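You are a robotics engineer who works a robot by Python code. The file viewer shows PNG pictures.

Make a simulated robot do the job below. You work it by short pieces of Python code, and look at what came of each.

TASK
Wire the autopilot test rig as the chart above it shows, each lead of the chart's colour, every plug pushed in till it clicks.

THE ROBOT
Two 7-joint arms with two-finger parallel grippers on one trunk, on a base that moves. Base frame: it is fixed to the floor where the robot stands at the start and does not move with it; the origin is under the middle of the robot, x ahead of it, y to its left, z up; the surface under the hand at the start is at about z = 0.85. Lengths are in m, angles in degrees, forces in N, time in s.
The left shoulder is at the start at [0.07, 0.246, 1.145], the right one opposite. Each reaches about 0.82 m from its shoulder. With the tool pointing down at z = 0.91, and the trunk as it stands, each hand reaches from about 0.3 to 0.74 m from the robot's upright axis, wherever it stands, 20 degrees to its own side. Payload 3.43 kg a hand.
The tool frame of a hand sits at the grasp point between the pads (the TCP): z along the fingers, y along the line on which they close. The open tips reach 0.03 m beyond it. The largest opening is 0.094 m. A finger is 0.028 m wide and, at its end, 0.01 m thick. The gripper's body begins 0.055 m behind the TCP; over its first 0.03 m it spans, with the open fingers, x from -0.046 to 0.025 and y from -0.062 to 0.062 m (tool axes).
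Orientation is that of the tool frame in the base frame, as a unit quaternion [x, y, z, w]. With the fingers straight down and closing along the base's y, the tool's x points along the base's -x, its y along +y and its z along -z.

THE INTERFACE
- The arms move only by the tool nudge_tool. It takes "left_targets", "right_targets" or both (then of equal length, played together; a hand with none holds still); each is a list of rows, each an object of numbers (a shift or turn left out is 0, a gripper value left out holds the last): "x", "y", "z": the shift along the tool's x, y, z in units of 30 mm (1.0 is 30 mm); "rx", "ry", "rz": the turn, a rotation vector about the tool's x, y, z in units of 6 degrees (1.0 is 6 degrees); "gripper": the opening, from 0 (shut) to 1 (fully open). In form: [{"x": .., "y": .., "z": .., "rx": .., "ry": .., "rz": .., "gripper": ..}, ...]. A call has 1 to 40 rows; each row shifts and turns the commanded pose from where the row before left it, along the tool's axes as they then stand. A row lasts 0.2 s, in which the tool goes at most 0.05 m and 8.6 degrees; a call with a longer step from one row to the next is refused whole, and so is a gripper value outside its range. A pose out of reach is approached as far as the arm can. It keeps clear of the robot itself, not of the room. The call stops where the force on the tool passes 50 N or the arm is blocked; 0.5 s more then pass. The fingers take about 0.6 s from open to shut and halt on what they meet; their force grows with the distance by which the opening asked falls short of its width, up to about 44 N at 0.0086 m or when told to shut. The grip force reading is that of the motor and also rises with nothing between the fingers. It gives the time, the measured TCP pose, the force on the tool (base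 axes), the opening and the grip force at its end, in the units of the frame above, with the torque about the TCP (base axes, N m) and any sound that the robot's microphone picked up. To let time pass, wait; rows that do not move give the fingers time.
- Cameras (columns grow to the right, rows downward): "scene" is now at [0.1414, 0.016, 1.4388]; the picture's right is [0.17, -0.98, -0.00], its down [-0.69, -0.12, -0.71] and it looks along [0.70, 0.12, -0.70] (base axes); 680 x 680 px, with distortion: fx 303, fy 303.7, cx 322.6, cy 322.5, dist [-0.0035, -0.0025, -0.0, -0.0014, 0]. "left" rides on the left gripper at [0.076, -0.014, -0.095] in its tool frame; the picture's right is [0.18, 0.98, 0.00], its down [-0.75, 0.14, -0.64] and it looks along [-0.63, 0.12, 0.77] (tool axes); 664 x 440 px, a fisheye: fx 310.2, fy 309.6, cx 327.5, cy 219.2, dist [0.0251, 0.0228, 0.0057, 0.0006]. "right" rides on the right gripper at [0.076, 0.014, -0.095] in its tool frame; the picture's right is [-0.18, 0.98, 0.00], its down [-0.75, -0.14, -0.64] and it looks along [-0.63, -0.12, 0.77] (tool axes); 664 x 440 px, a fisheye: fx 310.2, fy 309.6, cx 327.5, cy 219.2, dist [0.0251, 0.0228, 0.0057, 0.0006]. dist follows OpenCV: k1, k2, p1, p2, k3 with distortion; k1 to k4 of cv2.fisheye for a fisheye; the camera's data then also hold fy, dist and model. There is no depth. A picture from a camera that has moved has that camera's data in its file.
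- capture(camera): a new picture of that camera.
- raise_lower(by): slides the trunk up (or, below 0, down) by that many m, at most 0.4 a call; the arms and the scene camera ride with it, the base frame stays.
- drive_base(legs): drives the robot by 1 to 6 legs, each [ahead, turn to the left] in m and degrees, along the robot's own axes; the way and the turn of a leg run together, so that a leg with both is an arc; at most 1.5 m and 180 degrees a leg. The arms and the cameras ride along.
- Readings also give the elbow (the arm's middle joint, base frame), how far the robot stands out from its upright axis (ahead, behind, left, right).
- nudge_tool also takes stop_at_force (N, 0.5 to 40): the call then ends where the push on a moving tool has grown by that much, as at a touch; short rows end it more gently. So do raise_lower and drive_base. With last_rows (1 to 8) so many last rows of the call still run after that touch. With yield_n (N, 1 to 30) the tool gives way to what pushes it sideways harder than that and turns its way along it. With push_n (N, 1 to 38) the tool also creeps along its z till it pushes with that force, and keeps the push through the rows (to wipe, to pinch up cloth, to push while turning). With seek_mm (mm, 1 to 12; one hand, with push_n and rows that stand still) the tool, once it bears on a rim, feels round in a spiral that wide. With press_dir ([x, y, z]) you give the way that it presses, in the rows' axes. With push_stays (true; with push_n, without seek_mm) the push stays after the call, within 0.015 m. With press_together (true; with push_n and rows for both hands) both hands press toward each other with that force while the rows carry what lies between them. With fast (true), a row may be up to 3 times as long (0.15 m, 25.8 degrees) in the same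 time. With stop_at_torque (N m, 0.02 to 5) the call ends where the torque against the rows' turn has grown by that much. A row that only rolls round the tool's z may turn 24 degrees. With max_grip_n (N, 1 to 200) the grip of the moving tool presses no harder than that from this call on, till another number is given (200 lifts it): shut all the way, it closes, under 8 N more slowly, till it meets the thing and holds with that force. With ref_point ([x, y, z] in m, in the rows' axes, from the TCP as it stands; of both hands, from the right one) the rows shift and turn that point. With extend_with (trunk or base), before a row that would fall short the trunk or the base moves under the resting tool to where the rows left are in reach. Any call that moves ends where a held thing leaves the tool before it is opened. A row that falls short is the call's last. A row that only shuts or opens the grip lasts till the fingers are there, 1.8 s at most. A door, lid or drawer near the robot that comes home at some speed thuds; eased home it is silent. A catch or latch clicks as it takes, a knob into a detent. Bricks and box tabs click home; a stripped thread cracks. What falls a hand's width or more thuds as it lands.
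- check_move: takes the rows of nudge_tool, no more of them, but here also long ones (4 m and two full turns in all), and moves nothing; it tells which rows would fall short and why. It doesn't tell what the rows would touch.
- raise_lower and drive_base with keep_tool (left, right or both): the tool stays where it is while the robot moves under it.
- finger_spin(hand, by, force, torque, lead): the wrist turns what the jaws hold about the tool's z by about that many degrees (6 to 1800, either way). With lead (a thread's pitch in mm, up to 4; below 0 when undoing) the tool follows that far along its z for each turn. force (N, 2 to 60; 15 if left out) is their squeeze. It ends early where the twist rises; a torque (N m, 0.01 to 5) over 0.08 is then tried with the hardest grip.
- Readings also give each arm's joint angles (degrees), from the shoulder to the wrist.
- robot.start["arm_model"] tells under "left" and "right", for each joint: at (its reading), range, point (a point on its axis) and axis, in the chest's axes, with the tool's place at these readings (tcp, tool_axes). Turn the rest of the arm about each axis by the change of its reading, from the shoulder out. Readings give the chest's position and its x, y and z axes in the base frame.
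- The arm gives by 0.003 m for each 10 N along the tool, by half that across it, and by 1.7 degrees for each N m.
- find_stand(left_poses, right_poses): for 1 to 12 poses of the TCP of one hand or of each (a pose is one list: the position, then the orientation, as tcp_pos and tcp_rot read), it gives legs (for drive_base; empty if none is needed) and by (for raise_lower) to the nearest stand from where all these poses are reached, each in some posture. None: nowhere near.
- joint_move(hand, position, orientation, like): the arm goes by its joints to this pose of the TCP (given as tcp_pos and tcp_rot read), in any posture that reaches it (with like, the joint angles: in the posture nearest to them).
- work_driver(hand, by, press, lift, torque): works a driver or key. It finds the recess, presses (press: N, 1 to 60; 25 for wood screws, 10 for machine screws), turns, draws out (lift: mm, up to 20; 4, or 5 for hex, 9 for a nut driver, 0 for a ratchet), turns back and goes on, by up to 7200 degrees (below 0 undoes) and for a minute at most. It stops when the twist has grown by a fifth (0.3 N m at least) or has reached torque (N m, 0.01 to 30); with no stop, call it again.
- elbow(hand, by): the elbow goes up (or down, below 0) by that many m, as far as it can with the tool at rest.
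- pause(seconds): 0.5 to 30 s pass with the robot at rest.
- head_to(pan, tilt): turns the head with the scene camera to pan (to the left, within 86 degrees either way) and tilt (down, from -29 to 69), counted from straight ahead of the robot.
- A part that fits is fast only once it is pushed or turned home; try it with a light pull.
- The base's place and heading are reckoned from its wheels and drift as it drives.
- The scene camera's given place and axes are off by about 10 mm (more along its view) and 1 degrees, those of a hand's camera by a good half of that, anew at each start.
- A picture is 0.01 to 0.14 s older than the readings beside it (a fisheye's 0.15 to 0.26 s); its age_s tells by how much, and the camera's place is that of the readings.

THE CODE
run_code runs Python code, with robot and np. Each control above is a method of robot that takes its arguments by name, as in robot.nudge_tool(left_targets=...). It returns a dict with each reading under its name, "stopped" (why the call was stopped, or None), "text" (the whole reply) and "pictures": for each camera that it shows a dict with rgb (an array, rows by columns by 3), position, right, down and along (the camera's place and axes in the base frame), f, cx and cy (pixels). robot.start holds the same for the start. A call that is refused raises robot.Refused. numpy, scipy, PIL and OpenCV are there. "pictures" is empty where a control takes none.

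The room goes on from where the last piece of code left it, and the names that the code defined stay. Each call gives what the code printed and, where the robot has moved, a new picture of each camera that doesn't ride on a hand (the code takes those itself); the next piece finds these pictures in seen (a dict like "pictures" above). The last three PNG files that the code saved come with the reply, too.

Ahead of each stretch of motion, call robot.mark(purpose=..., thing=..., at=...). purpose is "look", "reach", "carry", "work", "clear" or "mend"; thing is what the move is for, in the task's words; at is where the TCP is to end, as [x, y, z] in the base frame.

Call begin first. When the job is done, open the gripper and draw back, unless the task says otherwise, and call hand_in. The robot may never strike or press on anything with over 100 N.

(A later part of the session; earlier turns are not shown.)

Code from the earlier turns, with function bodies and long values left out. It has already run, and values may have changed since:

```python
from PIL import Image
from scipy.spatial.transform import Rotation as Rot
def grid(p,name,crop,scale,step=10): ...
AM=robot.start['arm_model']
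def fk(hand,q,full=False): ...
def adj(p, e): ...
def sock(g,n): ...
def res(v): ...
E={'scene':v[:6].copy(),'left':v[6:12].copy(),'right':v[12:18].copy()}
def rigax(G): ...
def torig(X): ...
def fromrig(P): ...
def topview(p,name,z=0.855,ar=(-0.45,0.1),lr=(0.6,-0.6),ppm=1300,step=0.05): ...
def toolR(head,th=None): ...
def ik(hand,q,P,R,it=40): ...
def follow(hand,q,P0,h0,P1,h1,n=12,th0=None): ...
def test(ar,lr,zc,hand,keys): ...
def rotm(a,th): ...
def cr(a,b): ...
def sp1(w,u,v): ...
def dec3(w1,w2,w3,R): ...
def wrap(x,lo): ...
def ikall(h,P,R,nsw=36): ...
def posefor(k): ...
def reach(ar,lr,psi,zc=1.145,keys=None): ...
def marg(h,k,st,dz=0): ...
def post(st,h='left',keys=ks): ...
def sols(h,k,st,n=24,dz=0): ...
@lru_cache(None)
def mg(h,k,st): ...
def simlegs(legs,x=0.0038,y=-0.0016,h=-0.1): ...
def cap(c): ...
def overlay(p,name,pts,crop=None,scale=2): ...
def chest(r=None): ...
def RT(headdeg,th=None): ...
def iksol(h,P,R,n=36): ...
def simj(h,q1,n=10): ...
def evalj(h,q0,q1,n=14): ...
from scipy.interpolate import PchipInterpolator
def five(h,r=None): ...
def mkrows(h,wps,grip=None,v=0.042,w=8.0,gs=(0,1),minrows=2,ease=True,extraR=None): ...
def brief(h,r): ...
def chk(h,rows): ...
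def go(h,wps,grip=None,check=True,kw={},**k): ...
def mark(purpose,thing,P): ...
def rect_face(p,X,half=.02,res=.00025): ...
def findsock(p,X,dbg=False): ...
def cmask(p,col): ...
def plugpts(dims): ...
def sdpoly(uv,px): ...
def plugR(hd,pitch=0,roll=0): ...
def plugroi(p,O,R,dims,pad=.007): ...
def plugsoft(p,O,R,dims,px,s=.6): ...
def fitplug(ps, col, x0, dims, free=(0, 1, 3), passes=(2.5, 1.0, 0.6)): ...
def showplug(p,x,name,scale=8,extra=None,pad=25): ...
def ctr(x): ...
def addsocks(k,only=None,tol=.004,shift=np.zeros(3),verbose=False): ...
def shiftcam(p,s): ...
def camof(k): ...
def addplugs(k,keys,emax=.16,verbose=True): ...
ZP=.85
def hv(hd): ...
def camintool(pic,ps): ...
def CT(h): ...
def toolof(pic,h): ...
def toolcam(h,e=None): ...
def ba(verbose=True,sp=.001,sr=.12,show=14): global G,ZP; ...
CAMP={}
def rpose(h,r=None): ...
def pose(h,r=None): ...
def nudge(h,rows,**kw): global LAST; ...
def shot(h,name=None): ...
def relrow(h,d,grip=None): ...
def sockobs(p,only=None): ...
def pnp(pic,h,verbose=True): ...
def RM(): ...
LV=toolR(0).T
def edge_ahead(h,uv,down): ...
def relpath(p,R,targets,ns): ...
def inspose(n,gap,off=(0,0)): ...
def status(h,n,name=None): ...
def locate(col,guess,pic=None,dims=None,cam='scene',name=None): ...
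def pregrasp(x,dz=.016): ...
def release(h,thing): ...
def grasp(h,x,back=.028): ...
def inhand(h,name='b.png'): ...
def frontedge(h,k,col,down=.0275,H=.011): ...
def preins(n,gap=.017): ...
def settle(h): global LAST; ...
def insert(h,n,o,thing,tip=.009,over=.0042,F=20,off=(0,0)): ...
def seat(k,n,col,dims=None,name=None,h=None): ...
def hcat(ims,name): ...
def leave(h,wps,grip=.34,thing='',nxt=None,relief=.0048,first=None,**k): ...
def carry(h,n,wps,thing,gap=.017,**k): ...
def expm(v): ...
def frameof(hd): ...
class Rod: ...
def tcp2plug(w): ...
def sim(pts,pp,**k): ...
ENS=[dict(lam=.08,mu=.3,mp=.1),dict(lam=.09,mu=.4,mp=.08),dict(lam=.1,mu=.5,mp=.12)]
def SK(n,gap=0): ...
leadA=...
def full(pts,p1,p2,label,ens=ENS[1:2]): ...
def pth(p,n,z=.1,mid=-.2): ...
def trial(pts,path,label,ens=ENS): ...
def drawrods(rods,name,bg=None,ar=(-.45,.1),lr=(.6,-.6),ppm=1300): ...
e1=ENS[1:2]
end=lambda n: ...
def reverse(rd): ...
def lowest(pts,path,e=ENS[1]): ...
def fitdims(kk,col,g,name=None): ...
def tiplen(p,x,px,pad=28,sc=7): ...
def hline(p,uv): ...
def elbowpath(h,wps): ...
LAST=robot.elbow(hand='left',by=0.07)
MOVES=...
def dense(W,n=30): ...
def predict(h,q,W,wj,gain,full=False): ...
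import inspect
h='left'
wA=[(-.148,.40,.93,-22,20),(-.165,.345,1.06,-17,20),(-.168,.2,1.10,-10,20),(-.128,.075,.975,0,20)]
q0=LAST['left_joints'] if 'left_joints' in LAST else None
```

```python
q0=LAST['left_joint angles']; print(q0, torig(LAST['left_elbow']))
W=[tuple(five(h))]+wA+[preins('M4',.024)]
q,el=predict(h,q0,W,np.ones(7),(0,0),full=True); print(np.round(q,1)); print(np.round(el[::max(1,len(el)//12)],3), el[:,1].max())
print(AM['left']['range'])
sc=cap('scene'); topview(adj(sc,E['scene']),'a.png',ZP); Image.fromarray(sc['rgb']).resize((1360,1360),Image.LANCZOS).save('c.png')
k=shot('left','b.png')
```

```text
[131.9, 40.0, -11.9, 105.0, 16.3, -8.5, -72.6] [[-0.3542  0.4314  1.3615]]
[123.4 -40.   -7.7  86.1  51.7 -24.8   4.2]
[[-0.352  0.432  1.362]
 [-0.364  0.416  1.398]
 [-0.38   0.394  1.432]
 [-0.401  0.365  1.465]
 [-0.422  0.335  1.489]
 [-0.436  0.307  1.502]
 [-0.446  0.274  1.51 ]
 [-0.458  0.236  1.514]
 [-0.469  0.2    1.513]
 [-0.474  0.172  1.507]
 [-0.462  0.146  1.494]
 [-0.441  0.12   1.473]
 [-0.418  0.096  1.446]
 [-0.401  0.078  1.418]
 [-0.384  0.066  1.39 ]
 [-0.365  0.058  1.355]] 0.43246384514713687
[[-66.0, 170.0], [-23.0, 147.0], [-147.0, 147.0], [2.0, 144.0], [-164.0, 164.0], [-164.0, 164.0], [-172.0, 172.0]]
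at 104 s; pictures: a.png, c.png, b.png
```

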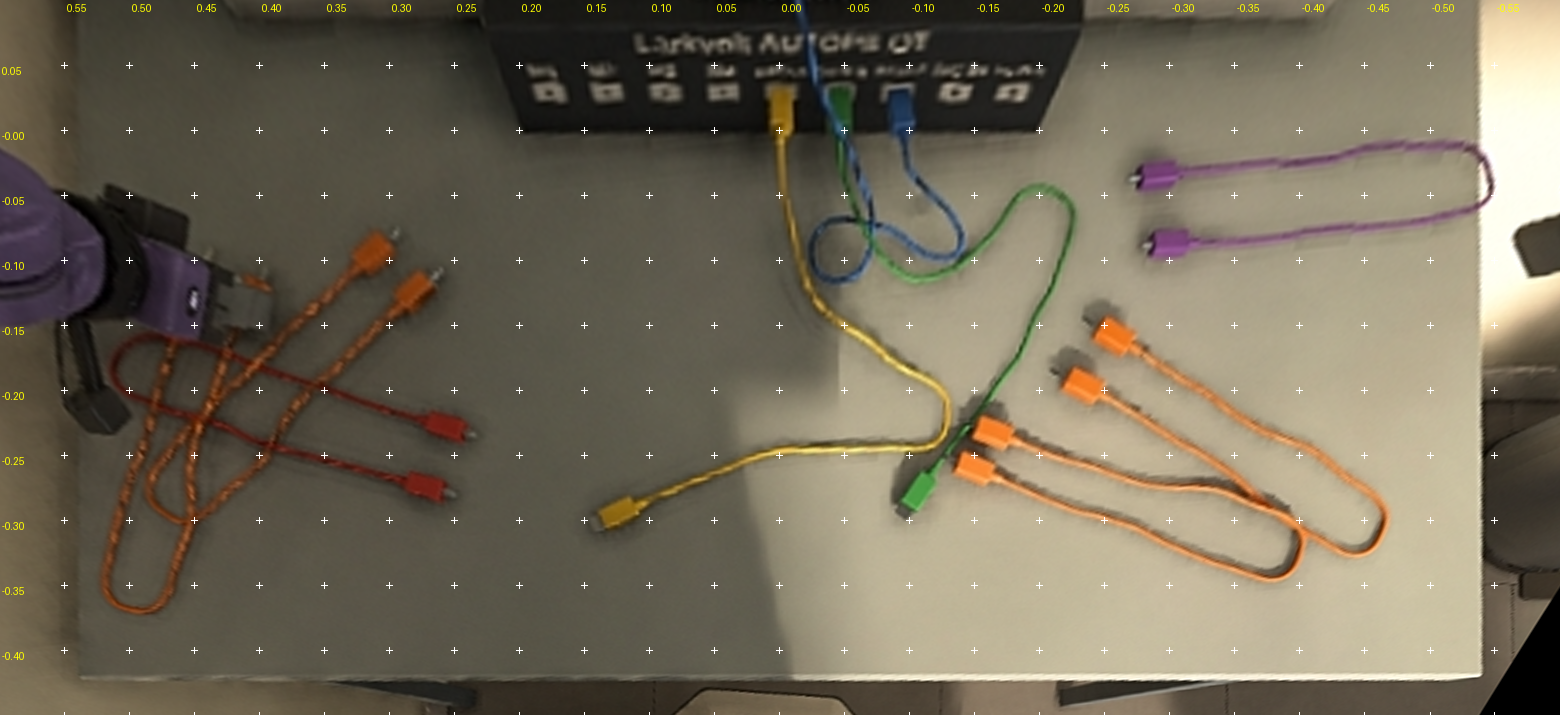

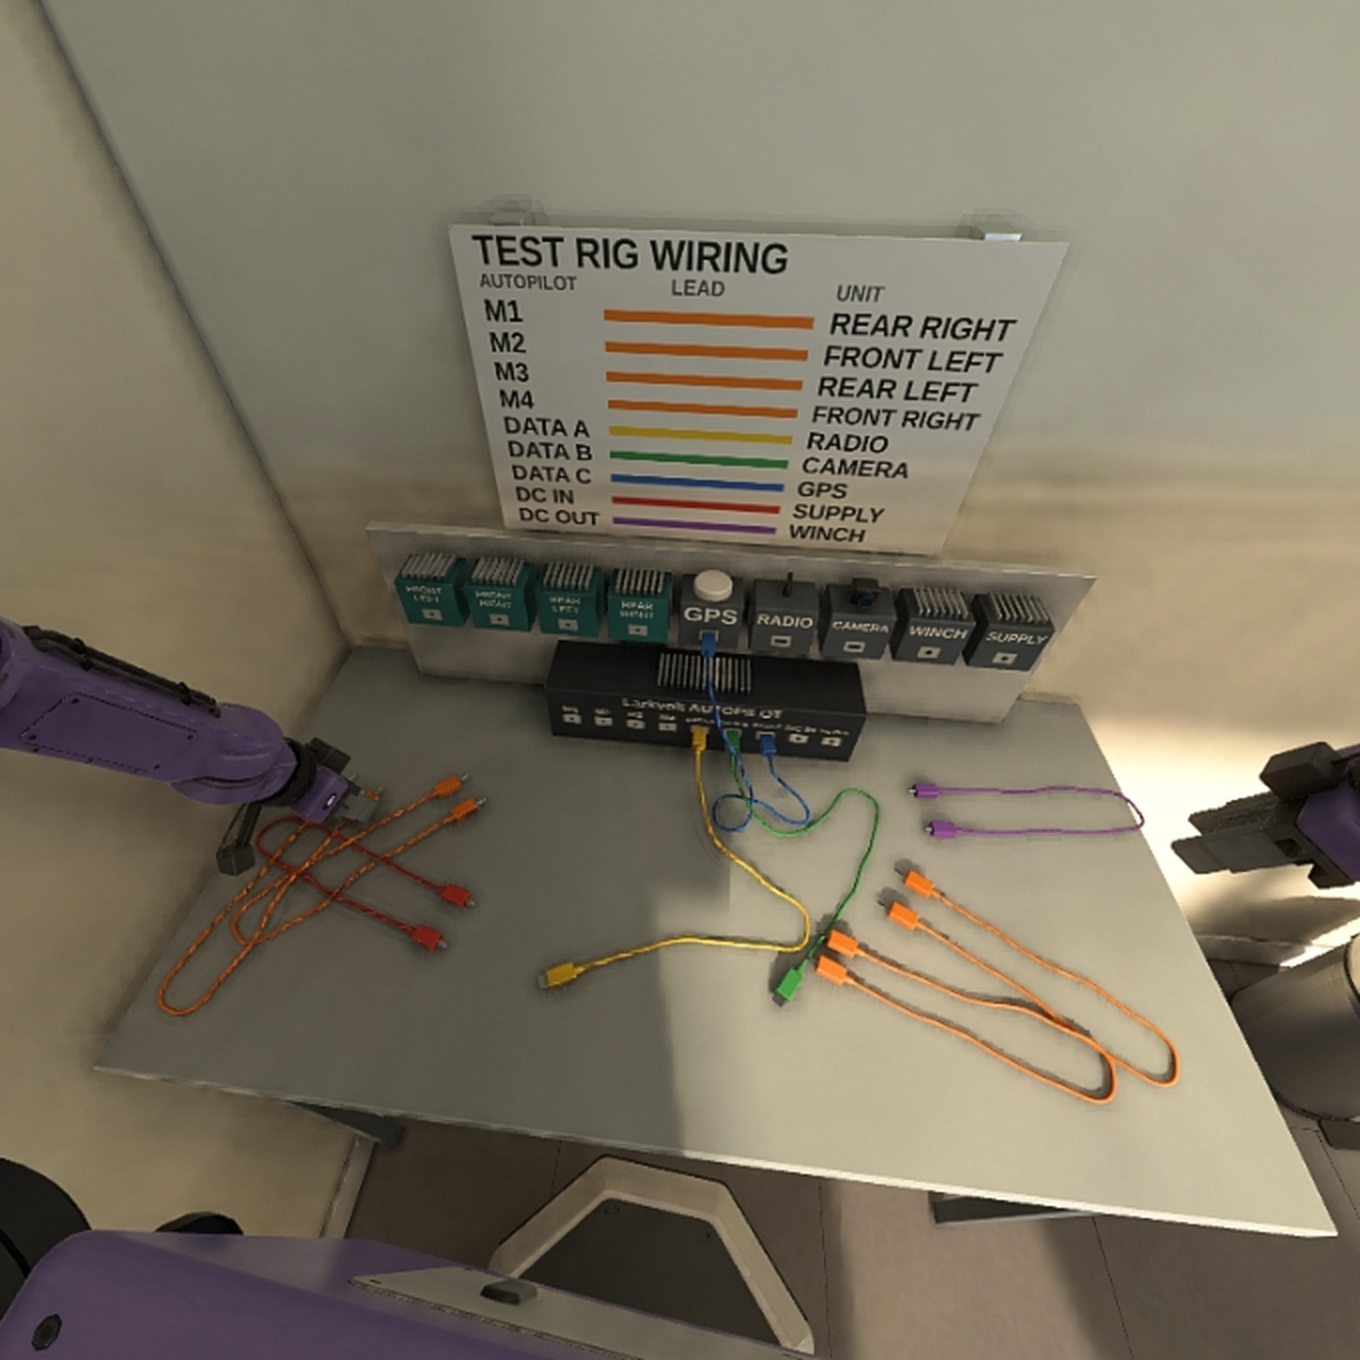

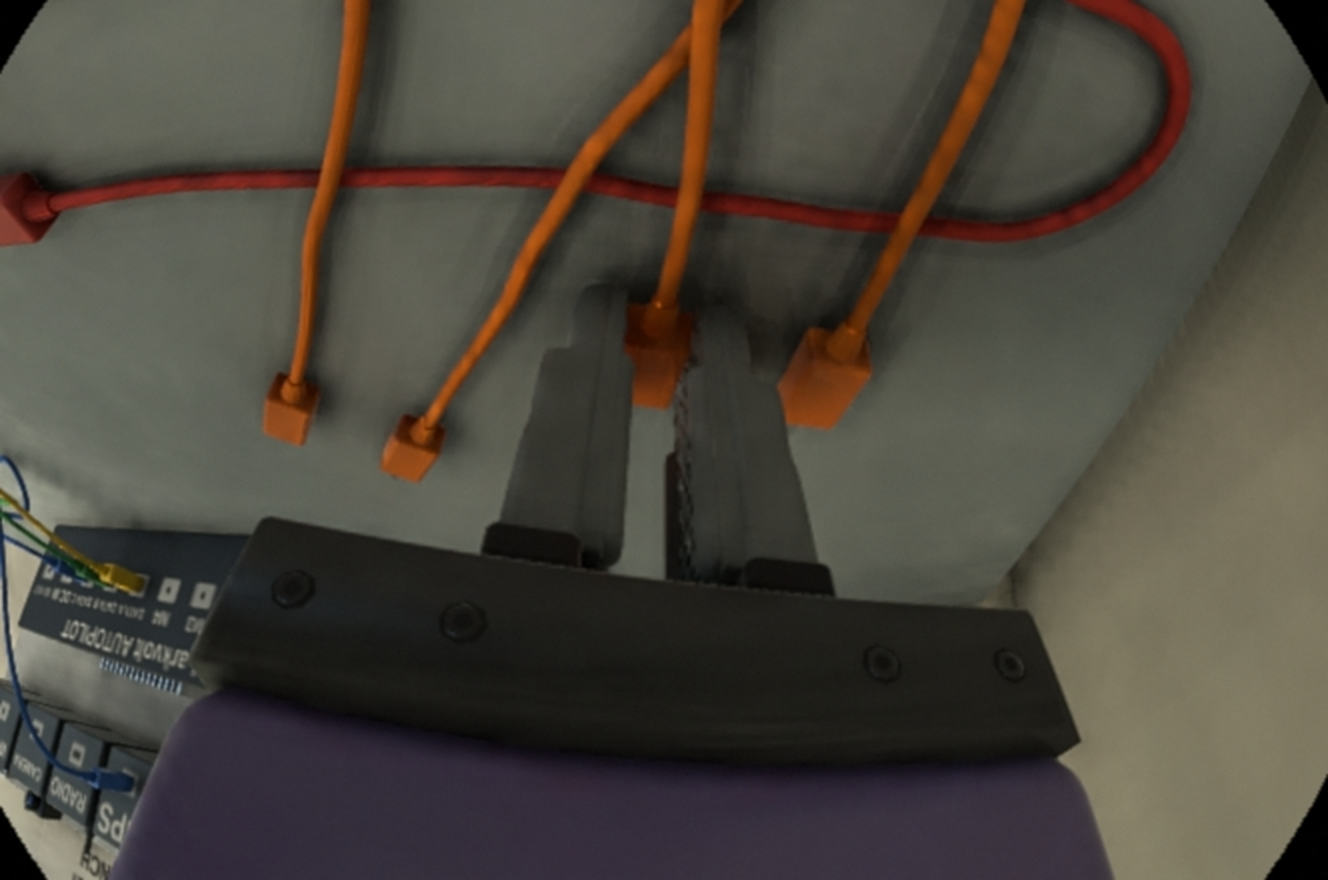

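```python
o=carry('left','M4',wA,'orange lead, first plug to M4',gap=.024)
print(LAST['left_joint angles'], torig(LAST['left_elbow']))
```

```text
cam-cmd [-89.4 367.6 -37.7] [ -0.02   0.07 -24.4 ] read-cam [ 1.4 -0.5 -0.1]
left t=106.9 stop: stopped in row 1 (left hand): the arm was blocked; the commanded pose is now the measured one | pose [ -0.1414   0.4096   0.8831 -24.4009  19.9389] F [0.6, 1.0, 0.0] w 0.0149 g 44.0 q [136  65   1 105 -74 -26   8] elb [-0.42  0.51  1.31]
   >> left joints allow a turn about the tool's z of: [180.0, -290.0]
   >> the left forearm leant on something, up to 30 N
   >> stops so far: 1
   >> stopped in row 1 (left hand): the arm was blocked; the commanded pose is now the measured one
pnp ['M3', 'M4'] res 0.06 corr [-0.3 -0.4 -0.3] [ 0.02 -0.04  0.04]
L41 plug front - socket mm [-116.54  355.75  -37.99] tip [352.02 -38.01] rot [ -0.01   0.08 -24.45]
[135.9, 64.6, 1.3, 105.2, -73.8, -26.1, 7.9] [[-0.4215  0.5093  1.3074]]
at 107 s; pictures: scene, a.png, b.png
```

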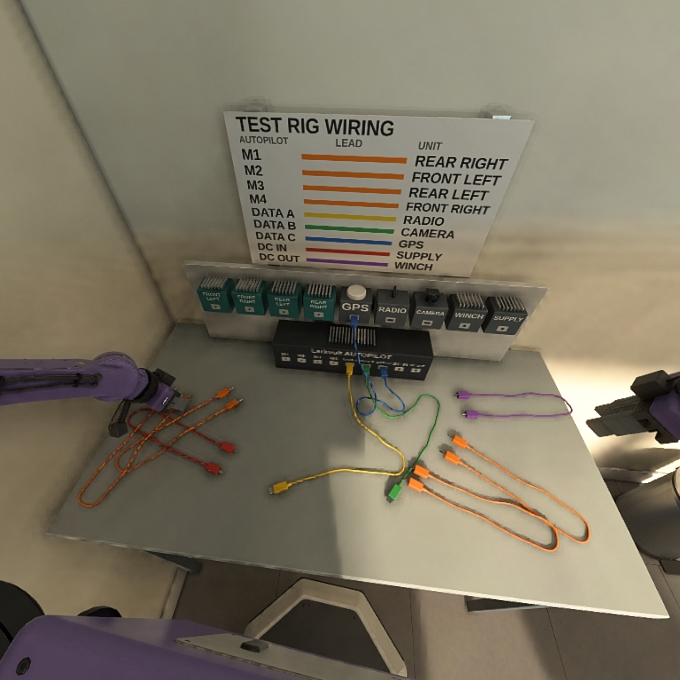

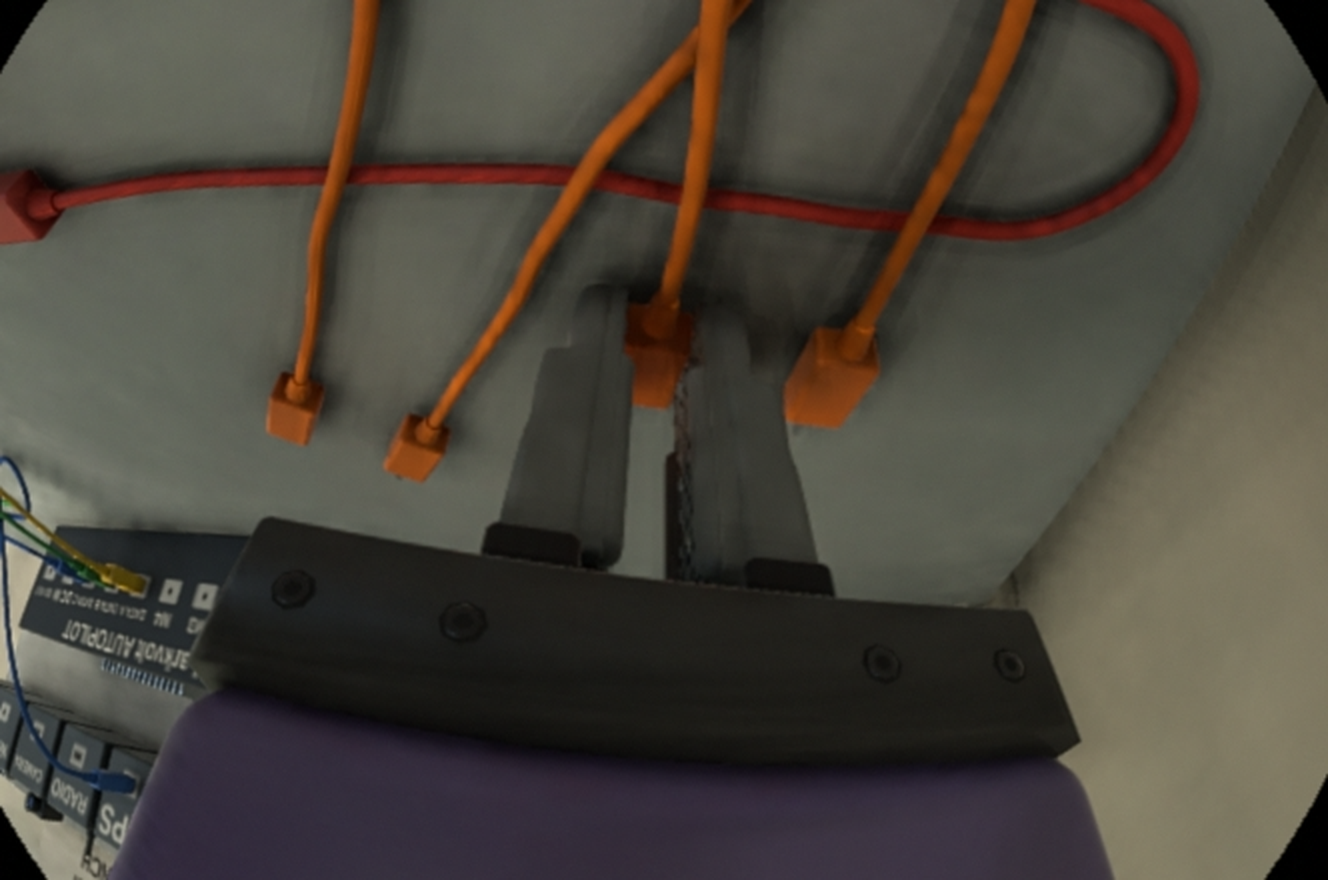

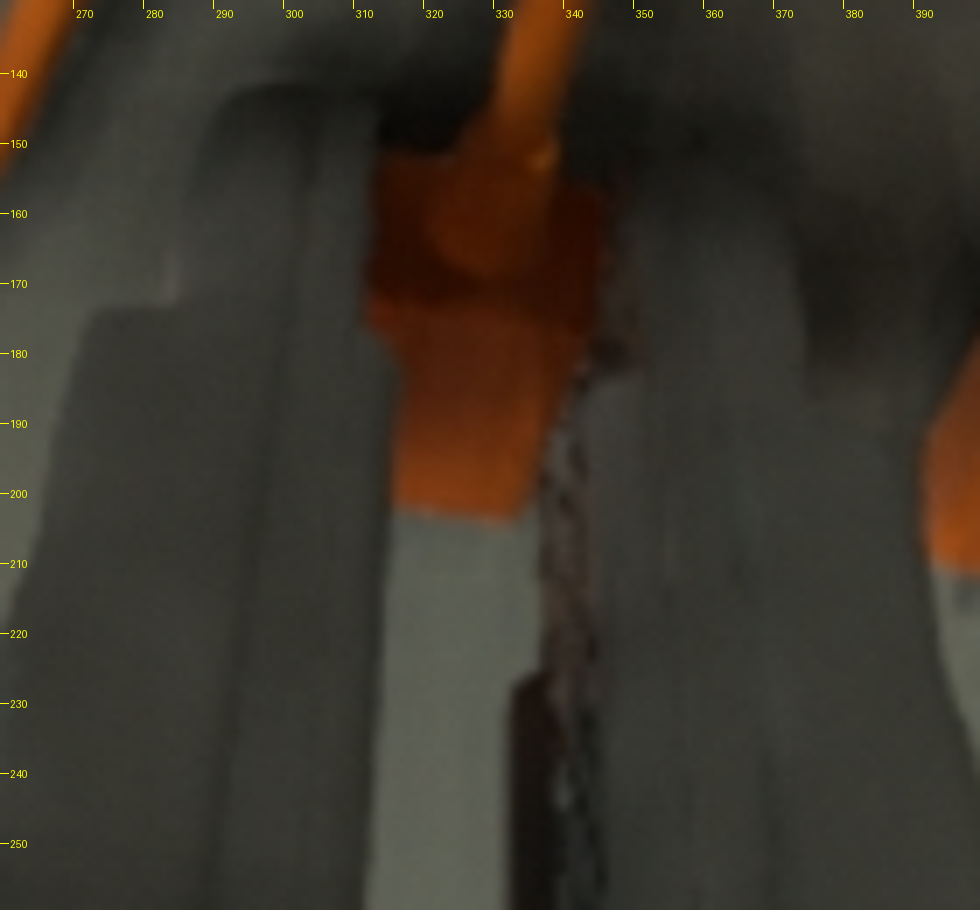

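```python
print(LAST['text'])
h='left'; q0=LAST['left_joint angles']
rows=mkrows(h,list(wA)+[preins('M4',.024)])
c=robot.check_move(left_targets=rows); print(c['text'])
W=[tuple(five(h))]+wA+[preins('M4',.024)]
q,el=predict(h,q0,W,np.ones(7),(0,0),full=True); print(np.round(q,1)); print(np.round(el[::max(1,len(el)//16)],3), el[:,1].max())
for n in range(2,len(W)+1):
    print(n,np.round(predict(h,q0,W[:n],np.ones(7),(0,0)),1))
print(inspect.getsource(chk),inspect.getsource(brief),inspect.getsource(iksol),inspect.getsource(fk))
```

```text
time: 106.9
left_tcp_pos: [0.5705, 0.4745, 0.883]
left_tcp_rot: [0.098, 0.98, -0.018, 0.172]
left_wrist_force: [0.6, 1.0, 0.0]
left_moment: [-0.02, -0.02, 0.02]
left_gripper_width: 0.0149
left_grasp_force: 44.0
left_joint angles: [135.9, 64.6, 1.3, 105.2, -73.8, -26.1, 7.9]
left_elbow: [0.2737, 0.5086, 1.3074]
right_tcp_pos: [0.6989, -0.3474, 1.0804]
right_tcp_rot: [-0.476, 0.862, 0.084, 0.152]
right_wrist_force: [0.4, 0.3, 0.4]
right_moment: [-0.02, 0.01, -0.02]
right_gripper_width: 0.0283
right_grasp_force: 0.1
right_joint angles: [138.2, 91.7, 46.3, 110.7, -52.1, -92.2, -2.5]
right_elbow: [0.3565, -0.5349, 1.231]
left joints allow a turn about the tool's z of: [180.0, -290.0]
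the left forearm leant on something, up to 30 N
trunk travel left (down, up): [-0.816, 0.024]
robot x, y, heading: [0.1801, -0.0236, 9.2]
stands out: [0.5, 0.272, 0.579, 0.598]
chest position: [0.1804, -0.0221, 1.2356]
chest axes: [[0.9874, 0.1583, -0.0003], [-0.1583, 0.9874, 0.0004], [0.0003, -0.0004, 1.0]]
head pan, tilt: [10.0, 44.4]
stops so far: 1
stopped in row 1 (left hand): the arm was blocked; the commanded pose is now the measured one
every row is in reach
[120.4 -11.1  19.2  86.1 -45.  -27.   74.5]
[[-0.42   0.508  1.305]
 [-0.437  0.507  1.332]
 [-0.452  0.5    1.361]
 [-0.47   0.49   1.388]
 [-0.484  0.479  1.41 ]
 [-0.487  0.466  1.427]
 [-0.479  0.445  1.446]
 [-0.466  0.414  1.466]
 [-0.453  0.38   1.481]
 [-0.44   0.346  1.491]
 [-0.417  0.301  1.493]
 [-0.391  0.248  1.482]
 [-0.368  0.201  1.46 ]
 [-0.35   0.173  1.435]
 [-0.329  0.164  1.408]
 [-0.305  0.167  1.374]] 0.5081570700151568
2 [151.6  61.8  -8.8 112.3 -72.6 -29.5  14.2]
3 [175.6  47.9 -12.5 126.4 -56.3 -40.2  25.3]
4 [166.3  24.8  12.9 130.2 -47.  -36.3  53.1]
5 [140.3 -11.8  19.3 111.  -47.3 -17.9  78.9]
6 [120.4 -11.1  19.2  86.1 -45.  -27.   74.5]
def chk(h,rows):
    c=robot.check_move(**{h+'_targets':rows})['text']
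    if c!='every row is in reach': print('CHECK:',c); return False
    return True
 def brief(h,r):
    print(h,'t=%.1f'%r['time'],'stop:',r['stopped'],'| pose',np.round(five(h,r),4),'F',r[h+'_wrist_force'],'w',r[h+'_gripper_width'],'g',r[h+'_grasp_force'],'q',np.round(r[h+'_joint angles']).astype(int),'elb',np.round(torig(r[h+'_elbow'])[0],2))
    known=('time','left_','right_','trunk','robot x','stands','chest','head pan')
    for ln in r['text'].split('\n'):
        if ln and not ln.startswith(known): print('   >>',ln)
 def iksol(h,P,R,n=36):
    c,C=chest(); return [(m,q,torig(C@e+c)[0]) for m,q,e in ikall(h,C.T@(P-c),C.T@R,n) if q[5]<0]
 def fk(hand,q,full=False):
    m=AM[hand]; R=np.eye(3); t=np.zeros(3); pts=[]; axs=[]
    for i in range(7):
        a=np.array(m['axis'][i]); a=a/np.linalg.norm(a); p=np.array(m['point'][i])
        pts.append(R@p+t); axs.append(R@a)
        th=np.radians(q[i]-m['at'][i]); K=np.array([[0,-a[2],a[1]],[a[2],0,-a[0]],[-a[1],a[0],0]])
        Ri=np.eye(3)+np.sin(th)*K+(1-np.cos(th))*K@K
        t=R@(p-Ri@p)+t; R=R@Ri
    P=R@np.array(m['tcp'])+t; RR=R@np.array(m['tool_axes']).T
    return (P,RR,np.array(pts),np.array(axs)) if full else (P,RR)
at 107 s; pictures: scene
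```

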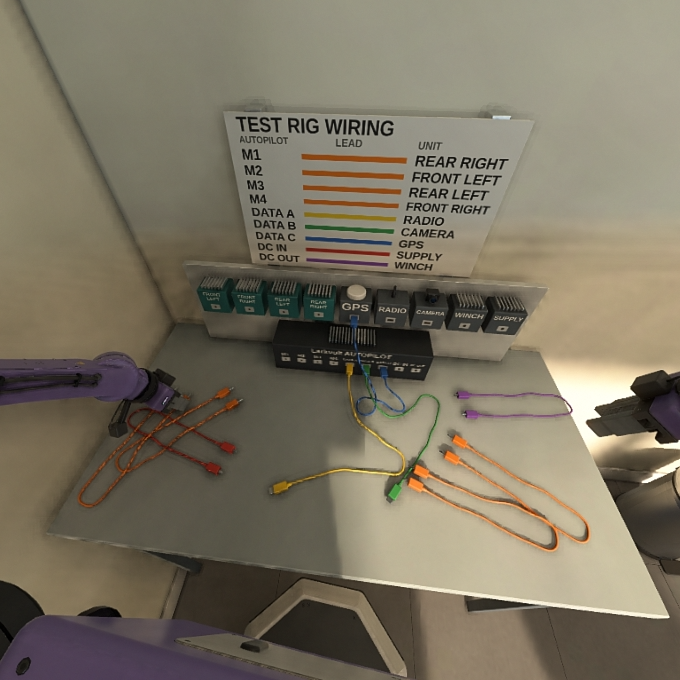

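```python
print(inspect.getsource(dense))
def track(h,q,W):
    q=np.array(q,float); c,C=chest(); Q=[]; el=[]
    for w in dense(W):
        P=C.T@(fromrig(w[:3])[0]-c); R=C.T@RT(w[3],w[4])
        for it in range(3):
            p,r_,pts,axs=fk(h,q,True); e=np.r_[P-p,Rot.from_matrix(R@r_.T).as_rotvec()]; J=np.r_[np.cross(axs,p-pts).T,axs.T]
            q=q+np.degrees(J.T@np.linalg.solve(J@J.T+1e-5*np.eye(6),e))
        Q.append(q.copy()); el.append(torig(C@pts[3]+c)[0])
    return np.array(Q),np.array(el)
def rep(h,q,W,label=''):
    Q,el=track(h,q,W); rg=np.array(AM[h]['range']); m=np.minimum(Q-rg[:,0],rg[:,1]-Q).min(0)
    print(label,'margins',np.round(m).astype(int),'q6',np.round([Q[:,5].min(),Q[:,5].max()]),'elb l max %.3f'%el[:,1].max(),'end',np.round(Q[-1]).astype(int),np.round(el[-1],2)); return Q,el
f=five(h)
def manifold(h,w,n=72,lmax=.56):
    S=iksol(h,fromrig(w[:3])[0],RT(w[3],w[4]),n)
    return [(m,q,e) for m,q,e in S]
for m,q,e in manifold(h,f): print(np.round(m),np.round(q).astype(int),np.round(e,3))
for n in ['M4','M2','FR','FL','DCIN']:
    print(n)
    for m,q,e in manifold(h,preins(n,0),36): print('  ',np.round(m),np.round(q).astype(int),np.round(e,3))
```

```text
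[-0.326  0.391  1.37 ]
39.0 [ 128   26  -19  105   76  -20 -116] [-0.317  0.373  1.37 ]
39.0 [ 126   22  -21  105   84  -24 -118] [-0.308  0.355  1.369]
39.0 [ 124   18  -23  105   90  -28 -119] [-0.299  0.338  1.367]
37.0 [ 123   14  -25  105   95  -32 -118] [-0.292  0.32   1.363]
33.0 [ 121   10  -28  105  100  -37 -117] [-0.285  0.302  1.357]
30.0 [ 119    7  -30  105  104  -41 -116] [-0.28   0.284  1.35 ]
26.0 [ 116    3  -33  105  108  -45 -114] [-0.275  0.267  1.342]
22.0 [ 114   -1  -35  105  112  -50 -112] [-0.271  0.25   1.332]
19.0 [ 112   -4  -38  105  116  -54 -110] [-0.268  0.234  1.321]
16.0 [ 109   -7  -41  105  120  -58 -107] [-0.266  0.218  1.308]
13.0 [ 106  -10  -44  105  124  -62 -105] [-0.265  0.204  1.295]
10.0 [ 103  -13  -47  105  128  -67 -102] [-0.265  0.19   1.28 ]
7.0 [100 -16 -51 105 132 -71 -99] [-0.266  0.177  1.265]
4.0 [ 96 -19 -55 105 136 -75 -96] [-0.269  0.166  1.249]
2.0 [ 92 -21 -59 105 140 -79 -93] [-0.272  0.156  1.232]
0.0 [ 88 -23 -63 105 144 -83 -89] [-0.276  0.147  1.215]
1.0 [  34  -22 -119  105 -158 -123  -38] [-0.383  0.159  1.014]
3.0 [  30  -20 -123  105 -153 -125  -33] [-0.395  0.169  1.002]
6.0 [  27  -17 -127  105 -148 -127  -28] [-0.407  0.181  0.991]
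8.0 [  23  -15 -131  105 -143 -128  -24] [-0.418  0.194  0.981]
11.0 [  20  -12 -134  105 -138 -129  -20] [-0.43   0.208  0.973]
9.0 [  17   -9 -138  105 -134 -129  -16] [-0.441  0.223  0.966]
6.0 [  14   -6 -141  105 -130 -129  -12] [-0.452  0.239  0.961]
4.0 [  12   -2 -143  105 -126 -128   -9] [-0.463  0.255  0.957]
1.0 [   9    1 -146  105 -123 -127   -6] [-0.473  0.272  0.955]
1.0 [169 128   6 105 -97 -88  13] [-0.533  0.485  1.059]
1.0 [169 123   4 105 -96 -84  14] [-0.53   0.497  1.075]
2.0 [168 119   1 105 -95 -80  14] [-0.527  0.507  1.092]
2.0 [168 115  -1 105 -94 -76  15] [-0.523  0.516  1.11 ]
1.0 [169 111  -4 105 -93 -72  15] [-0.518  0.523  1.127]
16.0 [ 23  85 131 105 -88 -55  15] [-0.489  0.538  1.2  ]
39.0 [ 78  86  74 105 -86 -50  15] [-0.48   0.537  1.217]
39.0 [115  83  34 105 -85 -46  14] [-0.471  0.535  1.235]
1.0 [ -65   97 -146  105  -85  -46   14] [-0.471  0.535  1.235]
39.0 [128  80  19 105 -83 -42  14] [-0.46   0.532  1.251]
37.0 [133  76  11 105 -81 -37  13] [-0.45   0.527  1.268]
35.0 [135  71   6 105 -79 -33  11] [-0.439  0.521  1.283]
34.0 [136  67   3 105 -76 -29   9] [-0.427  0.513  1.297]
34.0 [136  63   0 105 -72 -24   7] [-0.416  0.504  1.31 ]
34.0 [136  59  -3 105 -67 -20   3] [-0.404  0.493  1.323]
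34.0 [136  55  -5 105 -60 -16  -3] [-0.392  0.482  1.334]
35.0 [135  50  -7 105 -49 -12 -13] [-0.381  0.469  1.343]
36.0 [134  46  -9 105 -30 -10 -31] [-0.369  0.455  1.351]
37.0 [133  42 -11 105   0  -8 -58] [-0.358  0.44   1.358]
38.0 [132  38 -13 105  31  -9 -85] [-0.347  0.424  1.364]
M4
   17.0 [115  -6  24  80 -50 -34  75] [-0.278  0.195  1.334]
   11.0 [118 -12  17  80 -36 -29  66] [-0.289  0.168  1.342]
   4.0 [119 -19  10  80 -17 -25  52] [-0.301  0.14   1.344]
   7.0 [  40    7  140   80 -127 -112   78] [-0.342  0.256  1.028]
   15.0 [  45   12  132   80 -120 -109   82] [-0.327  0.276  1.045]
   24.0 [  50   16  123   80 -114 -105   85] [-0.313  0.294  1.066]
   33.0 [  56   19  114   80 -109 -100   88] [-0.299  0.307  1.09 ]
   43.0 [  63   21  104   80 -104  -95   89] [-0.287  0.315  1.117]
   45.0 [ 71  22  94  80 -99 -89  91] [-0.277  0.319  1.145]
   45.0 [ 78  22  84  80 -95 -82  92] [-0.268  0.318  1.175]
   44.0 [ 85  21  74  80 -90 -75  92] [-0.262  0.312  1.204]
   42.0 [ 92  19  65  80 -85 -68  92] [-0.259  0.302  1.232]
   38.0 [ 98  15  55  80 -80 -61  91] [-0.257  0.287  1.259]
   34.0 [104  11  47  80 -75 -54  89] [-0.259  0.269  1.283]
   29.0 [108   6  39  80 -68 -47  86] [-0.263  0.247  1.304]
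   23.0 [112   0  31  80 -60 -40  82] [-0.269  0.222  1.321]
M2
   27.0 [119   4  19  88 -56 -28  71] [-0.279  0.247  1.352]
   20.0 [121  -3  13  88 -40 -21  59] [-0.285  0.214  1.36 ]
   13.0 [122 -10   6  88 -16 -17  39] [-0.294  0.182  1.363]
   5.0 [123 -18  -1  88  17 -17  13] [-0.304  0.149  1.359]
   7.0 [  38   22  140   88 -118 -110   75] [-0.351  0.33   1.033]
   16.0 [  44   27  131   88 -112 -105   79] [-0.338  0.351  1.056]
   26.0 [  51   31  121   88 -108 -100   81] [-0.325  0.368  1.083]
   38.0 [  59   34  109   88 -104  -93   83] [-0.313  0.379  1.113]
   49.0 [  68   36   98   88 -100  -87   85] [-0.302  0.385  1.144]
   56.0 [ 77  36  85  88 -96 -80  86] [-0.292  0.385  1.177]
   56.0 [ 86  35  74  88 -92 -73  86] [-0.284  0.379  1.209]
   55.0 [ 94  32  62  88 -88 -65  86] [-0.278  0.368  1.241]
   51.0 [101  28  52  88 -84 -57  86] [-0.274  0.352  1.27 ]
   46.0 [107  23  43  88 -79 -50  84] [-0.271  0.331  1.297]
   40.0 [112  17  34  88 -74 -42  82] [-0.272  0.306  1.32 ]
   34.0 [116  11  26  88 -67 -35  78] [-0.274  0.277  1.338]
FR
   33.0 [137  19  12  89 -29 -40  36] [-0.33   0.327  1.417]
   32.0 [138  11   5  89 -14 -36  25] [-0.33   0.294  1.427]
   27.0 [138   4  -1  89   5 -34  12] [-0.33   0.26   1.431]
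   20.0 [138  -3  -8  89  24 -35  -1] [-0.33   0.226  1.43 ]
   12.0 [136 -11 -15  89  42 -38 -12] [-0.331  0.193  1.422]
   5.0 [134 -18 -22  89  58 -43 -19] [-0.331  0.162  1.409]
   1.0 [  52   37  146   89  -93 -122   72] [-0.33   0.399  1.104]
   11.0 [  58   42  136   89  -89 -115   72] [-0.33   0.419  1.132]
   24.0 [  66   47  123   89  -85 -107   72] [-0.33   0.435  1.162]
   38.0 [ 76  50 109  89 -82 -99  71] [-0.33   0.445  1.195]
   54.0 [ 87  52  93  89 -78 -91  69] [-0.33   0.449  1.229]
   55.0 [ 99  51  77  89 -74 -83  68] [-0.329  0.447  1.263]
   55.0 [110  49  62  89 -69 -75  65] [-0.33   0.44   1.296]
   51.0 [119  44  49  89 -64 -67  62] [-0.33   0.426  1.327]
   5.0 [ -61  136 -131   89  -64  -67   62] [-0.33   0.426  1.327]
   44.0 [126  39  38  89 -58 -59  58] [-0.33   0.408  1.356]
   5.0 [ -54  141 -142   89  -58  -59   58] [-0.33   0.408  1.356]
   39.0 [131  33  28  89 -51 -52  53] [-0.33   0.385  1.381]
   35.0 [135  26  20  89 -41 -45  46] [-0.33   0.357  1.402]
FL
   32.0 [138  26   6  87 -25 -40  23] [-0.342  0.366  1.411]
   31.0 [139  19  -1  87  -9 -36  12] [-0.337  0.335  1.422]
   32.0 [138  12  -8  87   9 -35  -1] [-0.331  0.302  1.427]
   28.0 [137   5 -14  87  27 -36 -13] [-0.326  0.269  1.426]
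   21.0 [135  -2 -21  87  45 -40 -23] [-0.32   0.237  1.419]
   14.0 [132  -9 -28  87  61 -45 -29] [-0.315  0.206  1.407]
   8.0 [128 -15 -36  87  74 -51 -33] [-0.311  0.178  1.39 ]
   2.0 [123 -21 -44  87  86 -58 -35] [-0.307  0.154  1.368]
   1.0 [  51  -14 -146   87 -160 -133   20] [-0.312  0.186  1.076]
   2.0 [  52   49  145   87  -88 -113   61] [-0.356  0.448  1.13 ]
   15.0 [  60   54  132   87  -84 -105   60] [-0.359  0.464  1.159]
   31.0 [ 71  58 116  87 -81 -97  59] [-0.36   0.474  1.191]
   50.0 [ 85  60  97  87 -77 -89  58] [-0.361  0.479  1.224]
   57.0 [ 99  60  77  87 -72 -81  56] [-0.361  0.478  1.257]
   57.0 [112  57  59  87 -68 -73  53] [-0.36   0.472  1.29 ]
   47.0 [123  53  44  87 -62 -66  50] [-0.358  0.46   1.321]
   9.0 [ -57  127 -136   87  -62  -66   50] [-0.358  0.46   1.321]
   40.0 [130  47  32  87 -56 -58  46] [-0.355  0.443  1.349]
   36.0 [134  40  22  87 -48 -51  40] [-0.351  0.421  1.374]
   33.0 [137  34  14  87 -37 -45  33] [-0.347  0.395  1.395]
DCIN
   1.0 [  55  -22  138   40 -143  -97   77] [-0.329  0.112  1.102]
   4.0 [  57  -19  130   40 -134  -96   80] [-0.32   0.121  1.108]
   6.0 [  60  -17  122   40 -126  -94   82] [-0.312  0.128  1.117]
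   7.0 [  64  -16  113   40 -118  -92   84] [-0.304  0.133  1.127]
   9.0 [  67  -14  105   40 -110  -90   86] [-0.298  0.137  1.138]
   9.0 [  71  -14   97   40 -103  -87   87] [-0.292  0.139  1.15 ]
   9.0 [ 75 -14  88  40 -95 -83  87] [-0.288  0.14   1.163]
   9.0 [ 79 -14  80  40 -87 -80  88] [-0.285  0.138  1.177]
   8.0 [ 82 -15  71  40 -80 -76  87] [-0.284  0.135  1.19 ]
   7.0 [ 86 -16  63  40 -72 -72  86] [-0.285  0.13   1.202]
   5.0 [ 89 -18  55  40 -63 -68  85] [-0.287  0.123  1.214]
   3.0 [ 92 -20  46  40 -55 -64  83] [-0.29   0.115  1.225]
at 107 s; pictures: none, as the robot has not moved
```

```python
S=manifold('left',f)
qs={k:min(S,key=lambda s:abs(s[2][0]*0+s[2][1]-k)+10*(s[2][2]<1.3))[1] for k in (.482,.469,.455)}
cands={'a':[(-.145,.40,.93,-22,20),(-.15,.345,1.01,-17,20),(-.15,.24,1.04,-12,20)],
 'b':[(-.145,.40,.93,-22,22),(-.15,.345,1.03,-17,28),(-.15,.24,1.07,-12,30)],
 'c':[(-.14,.40,.93,-22,20),(-.135,.345,1.03,-17,20),(-.135,.24,1.07,-12,20)],
 'd':[(-.145,.40,.93,-22,20),(-.15,.345,1.03,-17,14),(-.15,.24,1.07,-12,12)]}
for kk,qq in qs.items():
    for nm,w in cands.items(): rep('left',qq,[tuple(f)]+w,'%s %s'%(kk,nm))
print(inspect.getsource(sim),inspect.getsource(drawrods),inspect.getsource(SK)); print(ENS,e1); print(np.round(leadA,3))
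```

```text
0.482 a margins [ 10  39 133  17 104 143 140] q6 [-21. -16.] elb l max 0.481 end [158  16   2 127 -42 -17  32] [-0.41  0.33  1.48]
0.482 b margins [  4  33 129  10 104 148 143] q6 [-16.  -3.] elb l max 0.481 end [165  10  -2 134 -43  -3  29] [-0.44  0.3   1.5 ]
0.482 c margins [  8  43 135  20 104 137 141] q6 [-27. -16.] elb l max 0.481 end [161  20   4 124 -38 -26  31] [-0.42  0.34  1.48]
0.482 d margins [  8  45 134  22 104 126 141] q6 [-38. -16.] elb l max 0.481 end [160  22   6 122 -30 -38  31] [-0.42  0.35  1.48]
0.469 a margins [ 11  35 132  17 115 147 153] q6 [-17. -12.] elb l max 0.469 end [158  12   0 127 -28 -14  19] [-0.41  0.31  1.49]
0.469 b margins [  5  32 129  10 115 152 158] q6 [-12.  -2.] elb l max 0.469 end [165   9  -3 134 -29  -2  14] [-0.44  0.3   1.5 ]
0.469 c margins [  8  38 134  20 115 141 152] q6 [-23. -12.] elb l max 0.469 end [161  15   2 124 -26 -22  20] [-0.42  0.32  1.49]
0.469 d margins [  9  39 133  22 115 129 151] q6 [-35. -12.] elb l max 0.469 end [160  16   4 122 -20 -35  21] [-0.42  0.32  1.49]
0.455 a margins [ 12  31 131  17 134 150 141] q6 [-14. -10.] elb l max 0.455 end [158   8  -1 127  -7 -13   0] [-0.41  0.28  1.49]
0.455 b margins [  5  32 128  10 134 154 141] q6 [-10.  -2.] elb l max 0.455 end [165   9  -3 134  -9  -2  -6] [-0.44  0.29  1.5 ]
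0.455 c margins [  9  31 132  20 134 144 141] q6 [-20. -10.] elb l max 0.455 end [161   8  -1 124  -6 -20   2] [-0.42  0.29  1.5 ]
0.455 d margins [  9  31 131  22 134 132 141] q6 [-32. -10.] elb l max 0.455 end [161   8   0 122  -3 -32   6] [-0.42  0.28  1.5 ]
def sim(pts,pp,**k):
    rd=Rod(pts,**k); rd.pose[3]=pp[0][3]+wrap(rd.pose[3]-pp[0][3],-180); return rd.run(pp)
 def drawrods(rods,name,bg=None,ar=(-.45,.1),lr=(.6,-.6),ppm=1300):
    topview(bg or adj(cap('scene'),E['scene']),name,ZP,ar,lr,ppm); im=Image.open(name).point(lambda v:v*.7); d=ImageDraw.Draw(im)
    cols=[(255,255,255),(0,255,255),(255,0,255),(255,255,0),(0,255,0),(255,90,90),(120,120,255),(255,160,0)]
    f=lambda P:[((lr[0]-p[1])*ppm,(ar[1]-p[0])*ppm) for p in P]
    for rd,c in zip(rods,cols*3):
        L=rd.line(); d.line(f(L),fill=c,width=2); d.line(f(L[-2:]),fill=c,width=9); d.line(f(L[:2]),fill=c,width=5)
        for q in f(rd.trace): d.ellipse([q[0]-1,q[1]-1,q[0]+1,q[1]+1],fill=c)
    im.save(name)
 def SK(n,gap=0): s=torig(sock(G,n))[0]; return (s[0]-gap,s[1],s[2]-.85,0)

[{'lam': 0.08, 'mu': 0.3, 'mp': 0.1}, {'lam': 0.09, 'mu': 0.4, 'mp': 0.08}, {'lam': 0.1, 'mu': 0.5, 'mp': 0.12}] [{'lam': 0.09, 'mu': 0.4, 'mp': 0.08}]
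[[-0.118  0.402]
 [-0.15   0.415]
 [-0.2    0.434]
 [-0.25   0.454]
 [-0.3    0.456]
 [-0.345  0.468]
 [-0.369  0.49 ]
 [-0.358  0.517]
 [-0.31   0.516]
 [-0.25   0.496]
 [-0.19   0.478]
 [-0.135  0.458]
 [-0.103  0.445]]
at 107 s; pictures: none, as the robot has not moved
```

```python
def plugpath(W):
    return [tuple(np.r_[np.array(w[:2])+.028*hv(w[3])[:2],w[2]-.878,w[3]]) for w in W]
f=five('left'); t=preins('M4',.024); tt=preins('M4',0)
c2={'a':[(-.145,.40,.93,-22,20),(-.15,.345,1.01,-17,20),(-.15,.24,1.04,-12,20)],
    'e':[(-.145,.40,.93,-22,20),(-.145,.35,1.0,-17,20),(-.145,.25,1.03,-12,20)],
    'f':[(-.145,.395,.93,-22,20),(-.145,.33,.99,-17,20),(-.145,.25,1.01,-12,20)]}
outs=[]
for nm,w in c2.items():
    W=[tuple(f)]+w+[(-.14,.14,w[-1][2]-.005,-5,20),(-.11,.06,.96,0,20),t,tt]
    rep('left',qs[.469],W[:4],nm); rep('left',qs[.469],W,nm+' all')
    o_=trial(leadA,plugpath(W),nm); outs+=o_[1:2]
drawrods(outs,'a.png')
```

```text
a margins [ 11  35 132  17 115 147 153] q6 [-17. -12.] elb l max 0.469 end [158  12   0 127 -28 -14  19] [-0.41  0.31  1.49]
a all margins [ 11  -1 132  17 115 140 126] q6 [-24. -12.] elb l max 0.469 end [120 -21   7  80  -8 -24  45] [-0.31  0.13  1.34]
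a [-0.105, 0.443, 0.005, 66.0, 0.0] [-0.106, 0.435, 0.005, 66.0, 0.0] [-0.11, 0.437, 0.005, 67.0, 0.0] bight [-0.23  0.18  0.  ]
e margins [ 13  36 133  18 115 148 154] q6 [-16. -12.] elb l max 0.469 end [156  13  -1 126 -29 -13  18] [-0.4   0.31  1.48]
e all margins [ 13  -1 132  18 115 140 126] q6 [-24. -12.] elb l max 0.469 end [120 -21   7  80  -8 -24  45] [-0.31  0.13  1.34]
e [-0.104, 0.443, 0.005, 66.0, 0.0] [-0.105, 0.435, 0.005, 66.0, 0.0] [-0.11, 0.437, 0.005, 67.0, 0.0] bight [-0.23  0.18  0.  ]
f margins [ 17  35 134  18 115 150 155] q6 [-14.  -9.] elb l max 0.469 end [152  12  -1 126 -30  -9  17] [-0.38  0.3   1.47]
f all margins [ 17  -2 133  18 115 140 127] q6 [-24.  -8.] elb l max 0.469 end [120 -22   7  80  -7 -24  44] [-0.31  0.13  1.34]
f [-0.108, 0.442, 0.005, 66.0, 0.0] [-0.108, 0.433, 0.005, 66.0, 0.0] [-0.112, 0.437, 0.005, 68.0, 0.0] bight [-0.23  0.18  0.  ]
at 107 s; pictures: a.png
```

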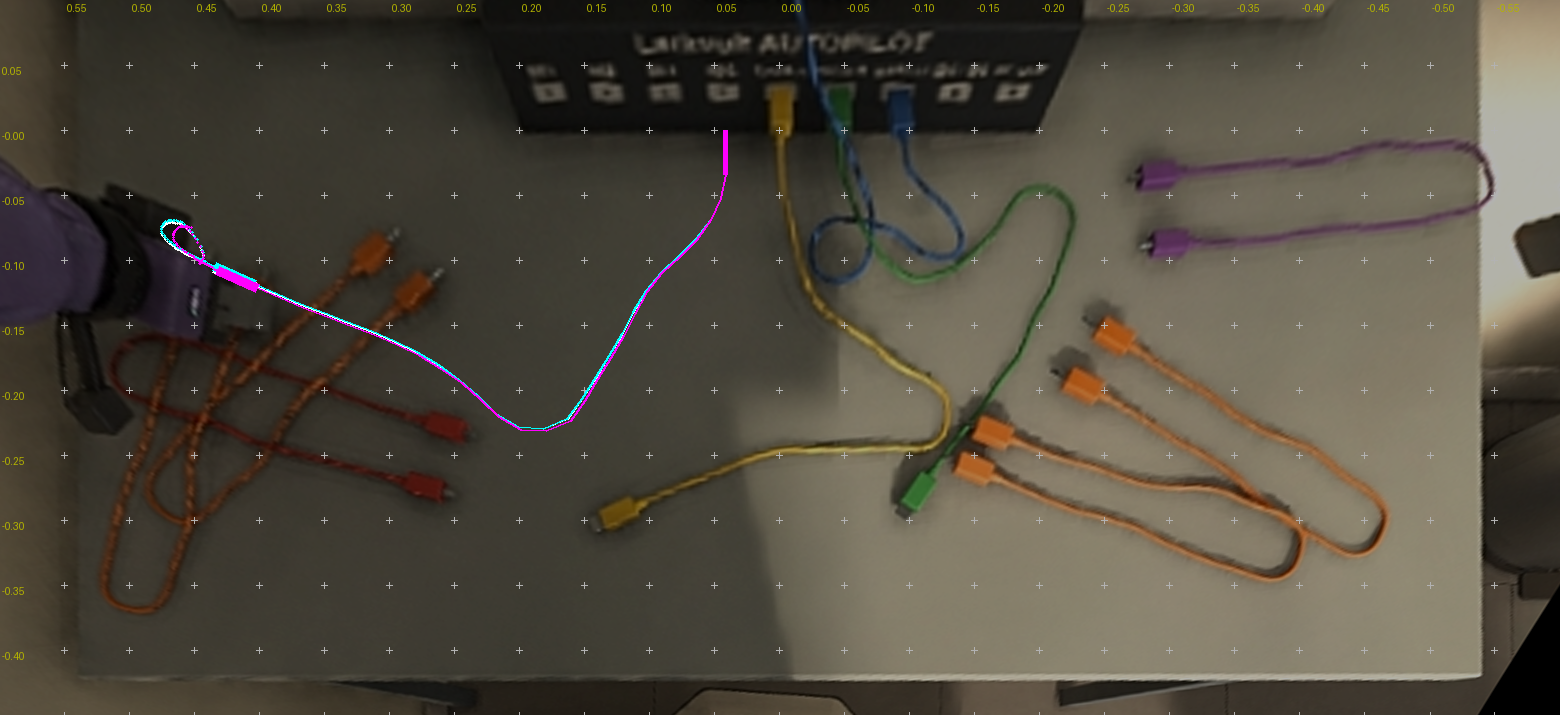

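```python
def lmax(w,h='left'):
    S=manifold(h,w,48); return round(max(s[2][1] for s in S),3)
for e in [(-.15,.24,1.04,-12,20),(-.15,.20,1.05,-10,20),(-.145,.17,1.05,-8,20),(-.14,.14,1.04,-5,20)]:
    W=[tuple(f),(-.145,.40,.93,-22,20),(-.148,.345,1.005,-17,20),e]
    rep('left',qs[.469],W,str(e)); print('   lmax',lmax(e))
```

```text
(-0.15, 0.24, 1.04, -12, 20) margins [ 12  35 133  17 115 148 153] q6 [-16. -12.] elb l max 0.469 end [158  12   0 127 -28 -14  19] [-0.41  0.31  1.49]
   lmax 0.517
(-0.15, 0.2, 1.05, -10, 20) margins [ 11  29 133  17 115 148 147] q6 [-16. -12.] elb l max 0.469 end [159   6   6 127 -23 -16  25] [-0.41  0.27  1.49]
   lmax 0.498
(-0.145, 0.17, 1.05, -8, 20) margins [ 12  24 133  17 115 148 142] q6 [-16. -12.] elb l max 0.469 end [157   1  10 125 -19 -16  30] [-0.41  0.24  1.49]
   lmax 0.478
(-0.14, 0.14, 1.04, -5, 20) margins [ 13  17 133  18 115 147 137] q6 [-17. -12.] elb l max 0.469 end [155  -6  13 122 -15 -16  35] [-0.4   0.21  1.48]
   lmax 0.455
at 107 s; pictures: none, as the robot has not moved
```

```python
mark('mend','left elbow off the side wall',five('left'))
r=robot.elbow(hand='left',by=0.037); LAST=r; CAMP.clear(); brief('left',r); print(torig(r['left_elbow']))
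w1=[(-.145,.40,.93,-22,20),(-.148,.345,1.005,-17,20),(-.145,.17,1.05,-8,20)]
_=rep('left',r['left_joint angles'],[tuple(five('left'))]+w1)
k=inhand('left'); frontedge('left',k,'orange',down=.0278)
```

```text
left t=108.0 stop: None | pose [ -0.1416   0.4106   0.8838 -24.3365  19.9659] F [1.0, 0.5, 0.7] w 0.0149 g 43.6 q [135  53  -5 105 -57 -15  -6] elb [-0.39  0.48  1.34]
   >> the left forearm leant on something, up to 4 N
   >> stops so far: 1
[[-0.3875  0.4751  1.3389]]
 margins [ 12  26 134  17 107 146 133] q6 [-18. -14.] elb l max 0.478 end [156   3  11 125 -29 -17  39] [-0.4   0.26  1.49]
front edge v 203.4 ahead 0.0276
at 108 s; pictures: scene, b.png
```

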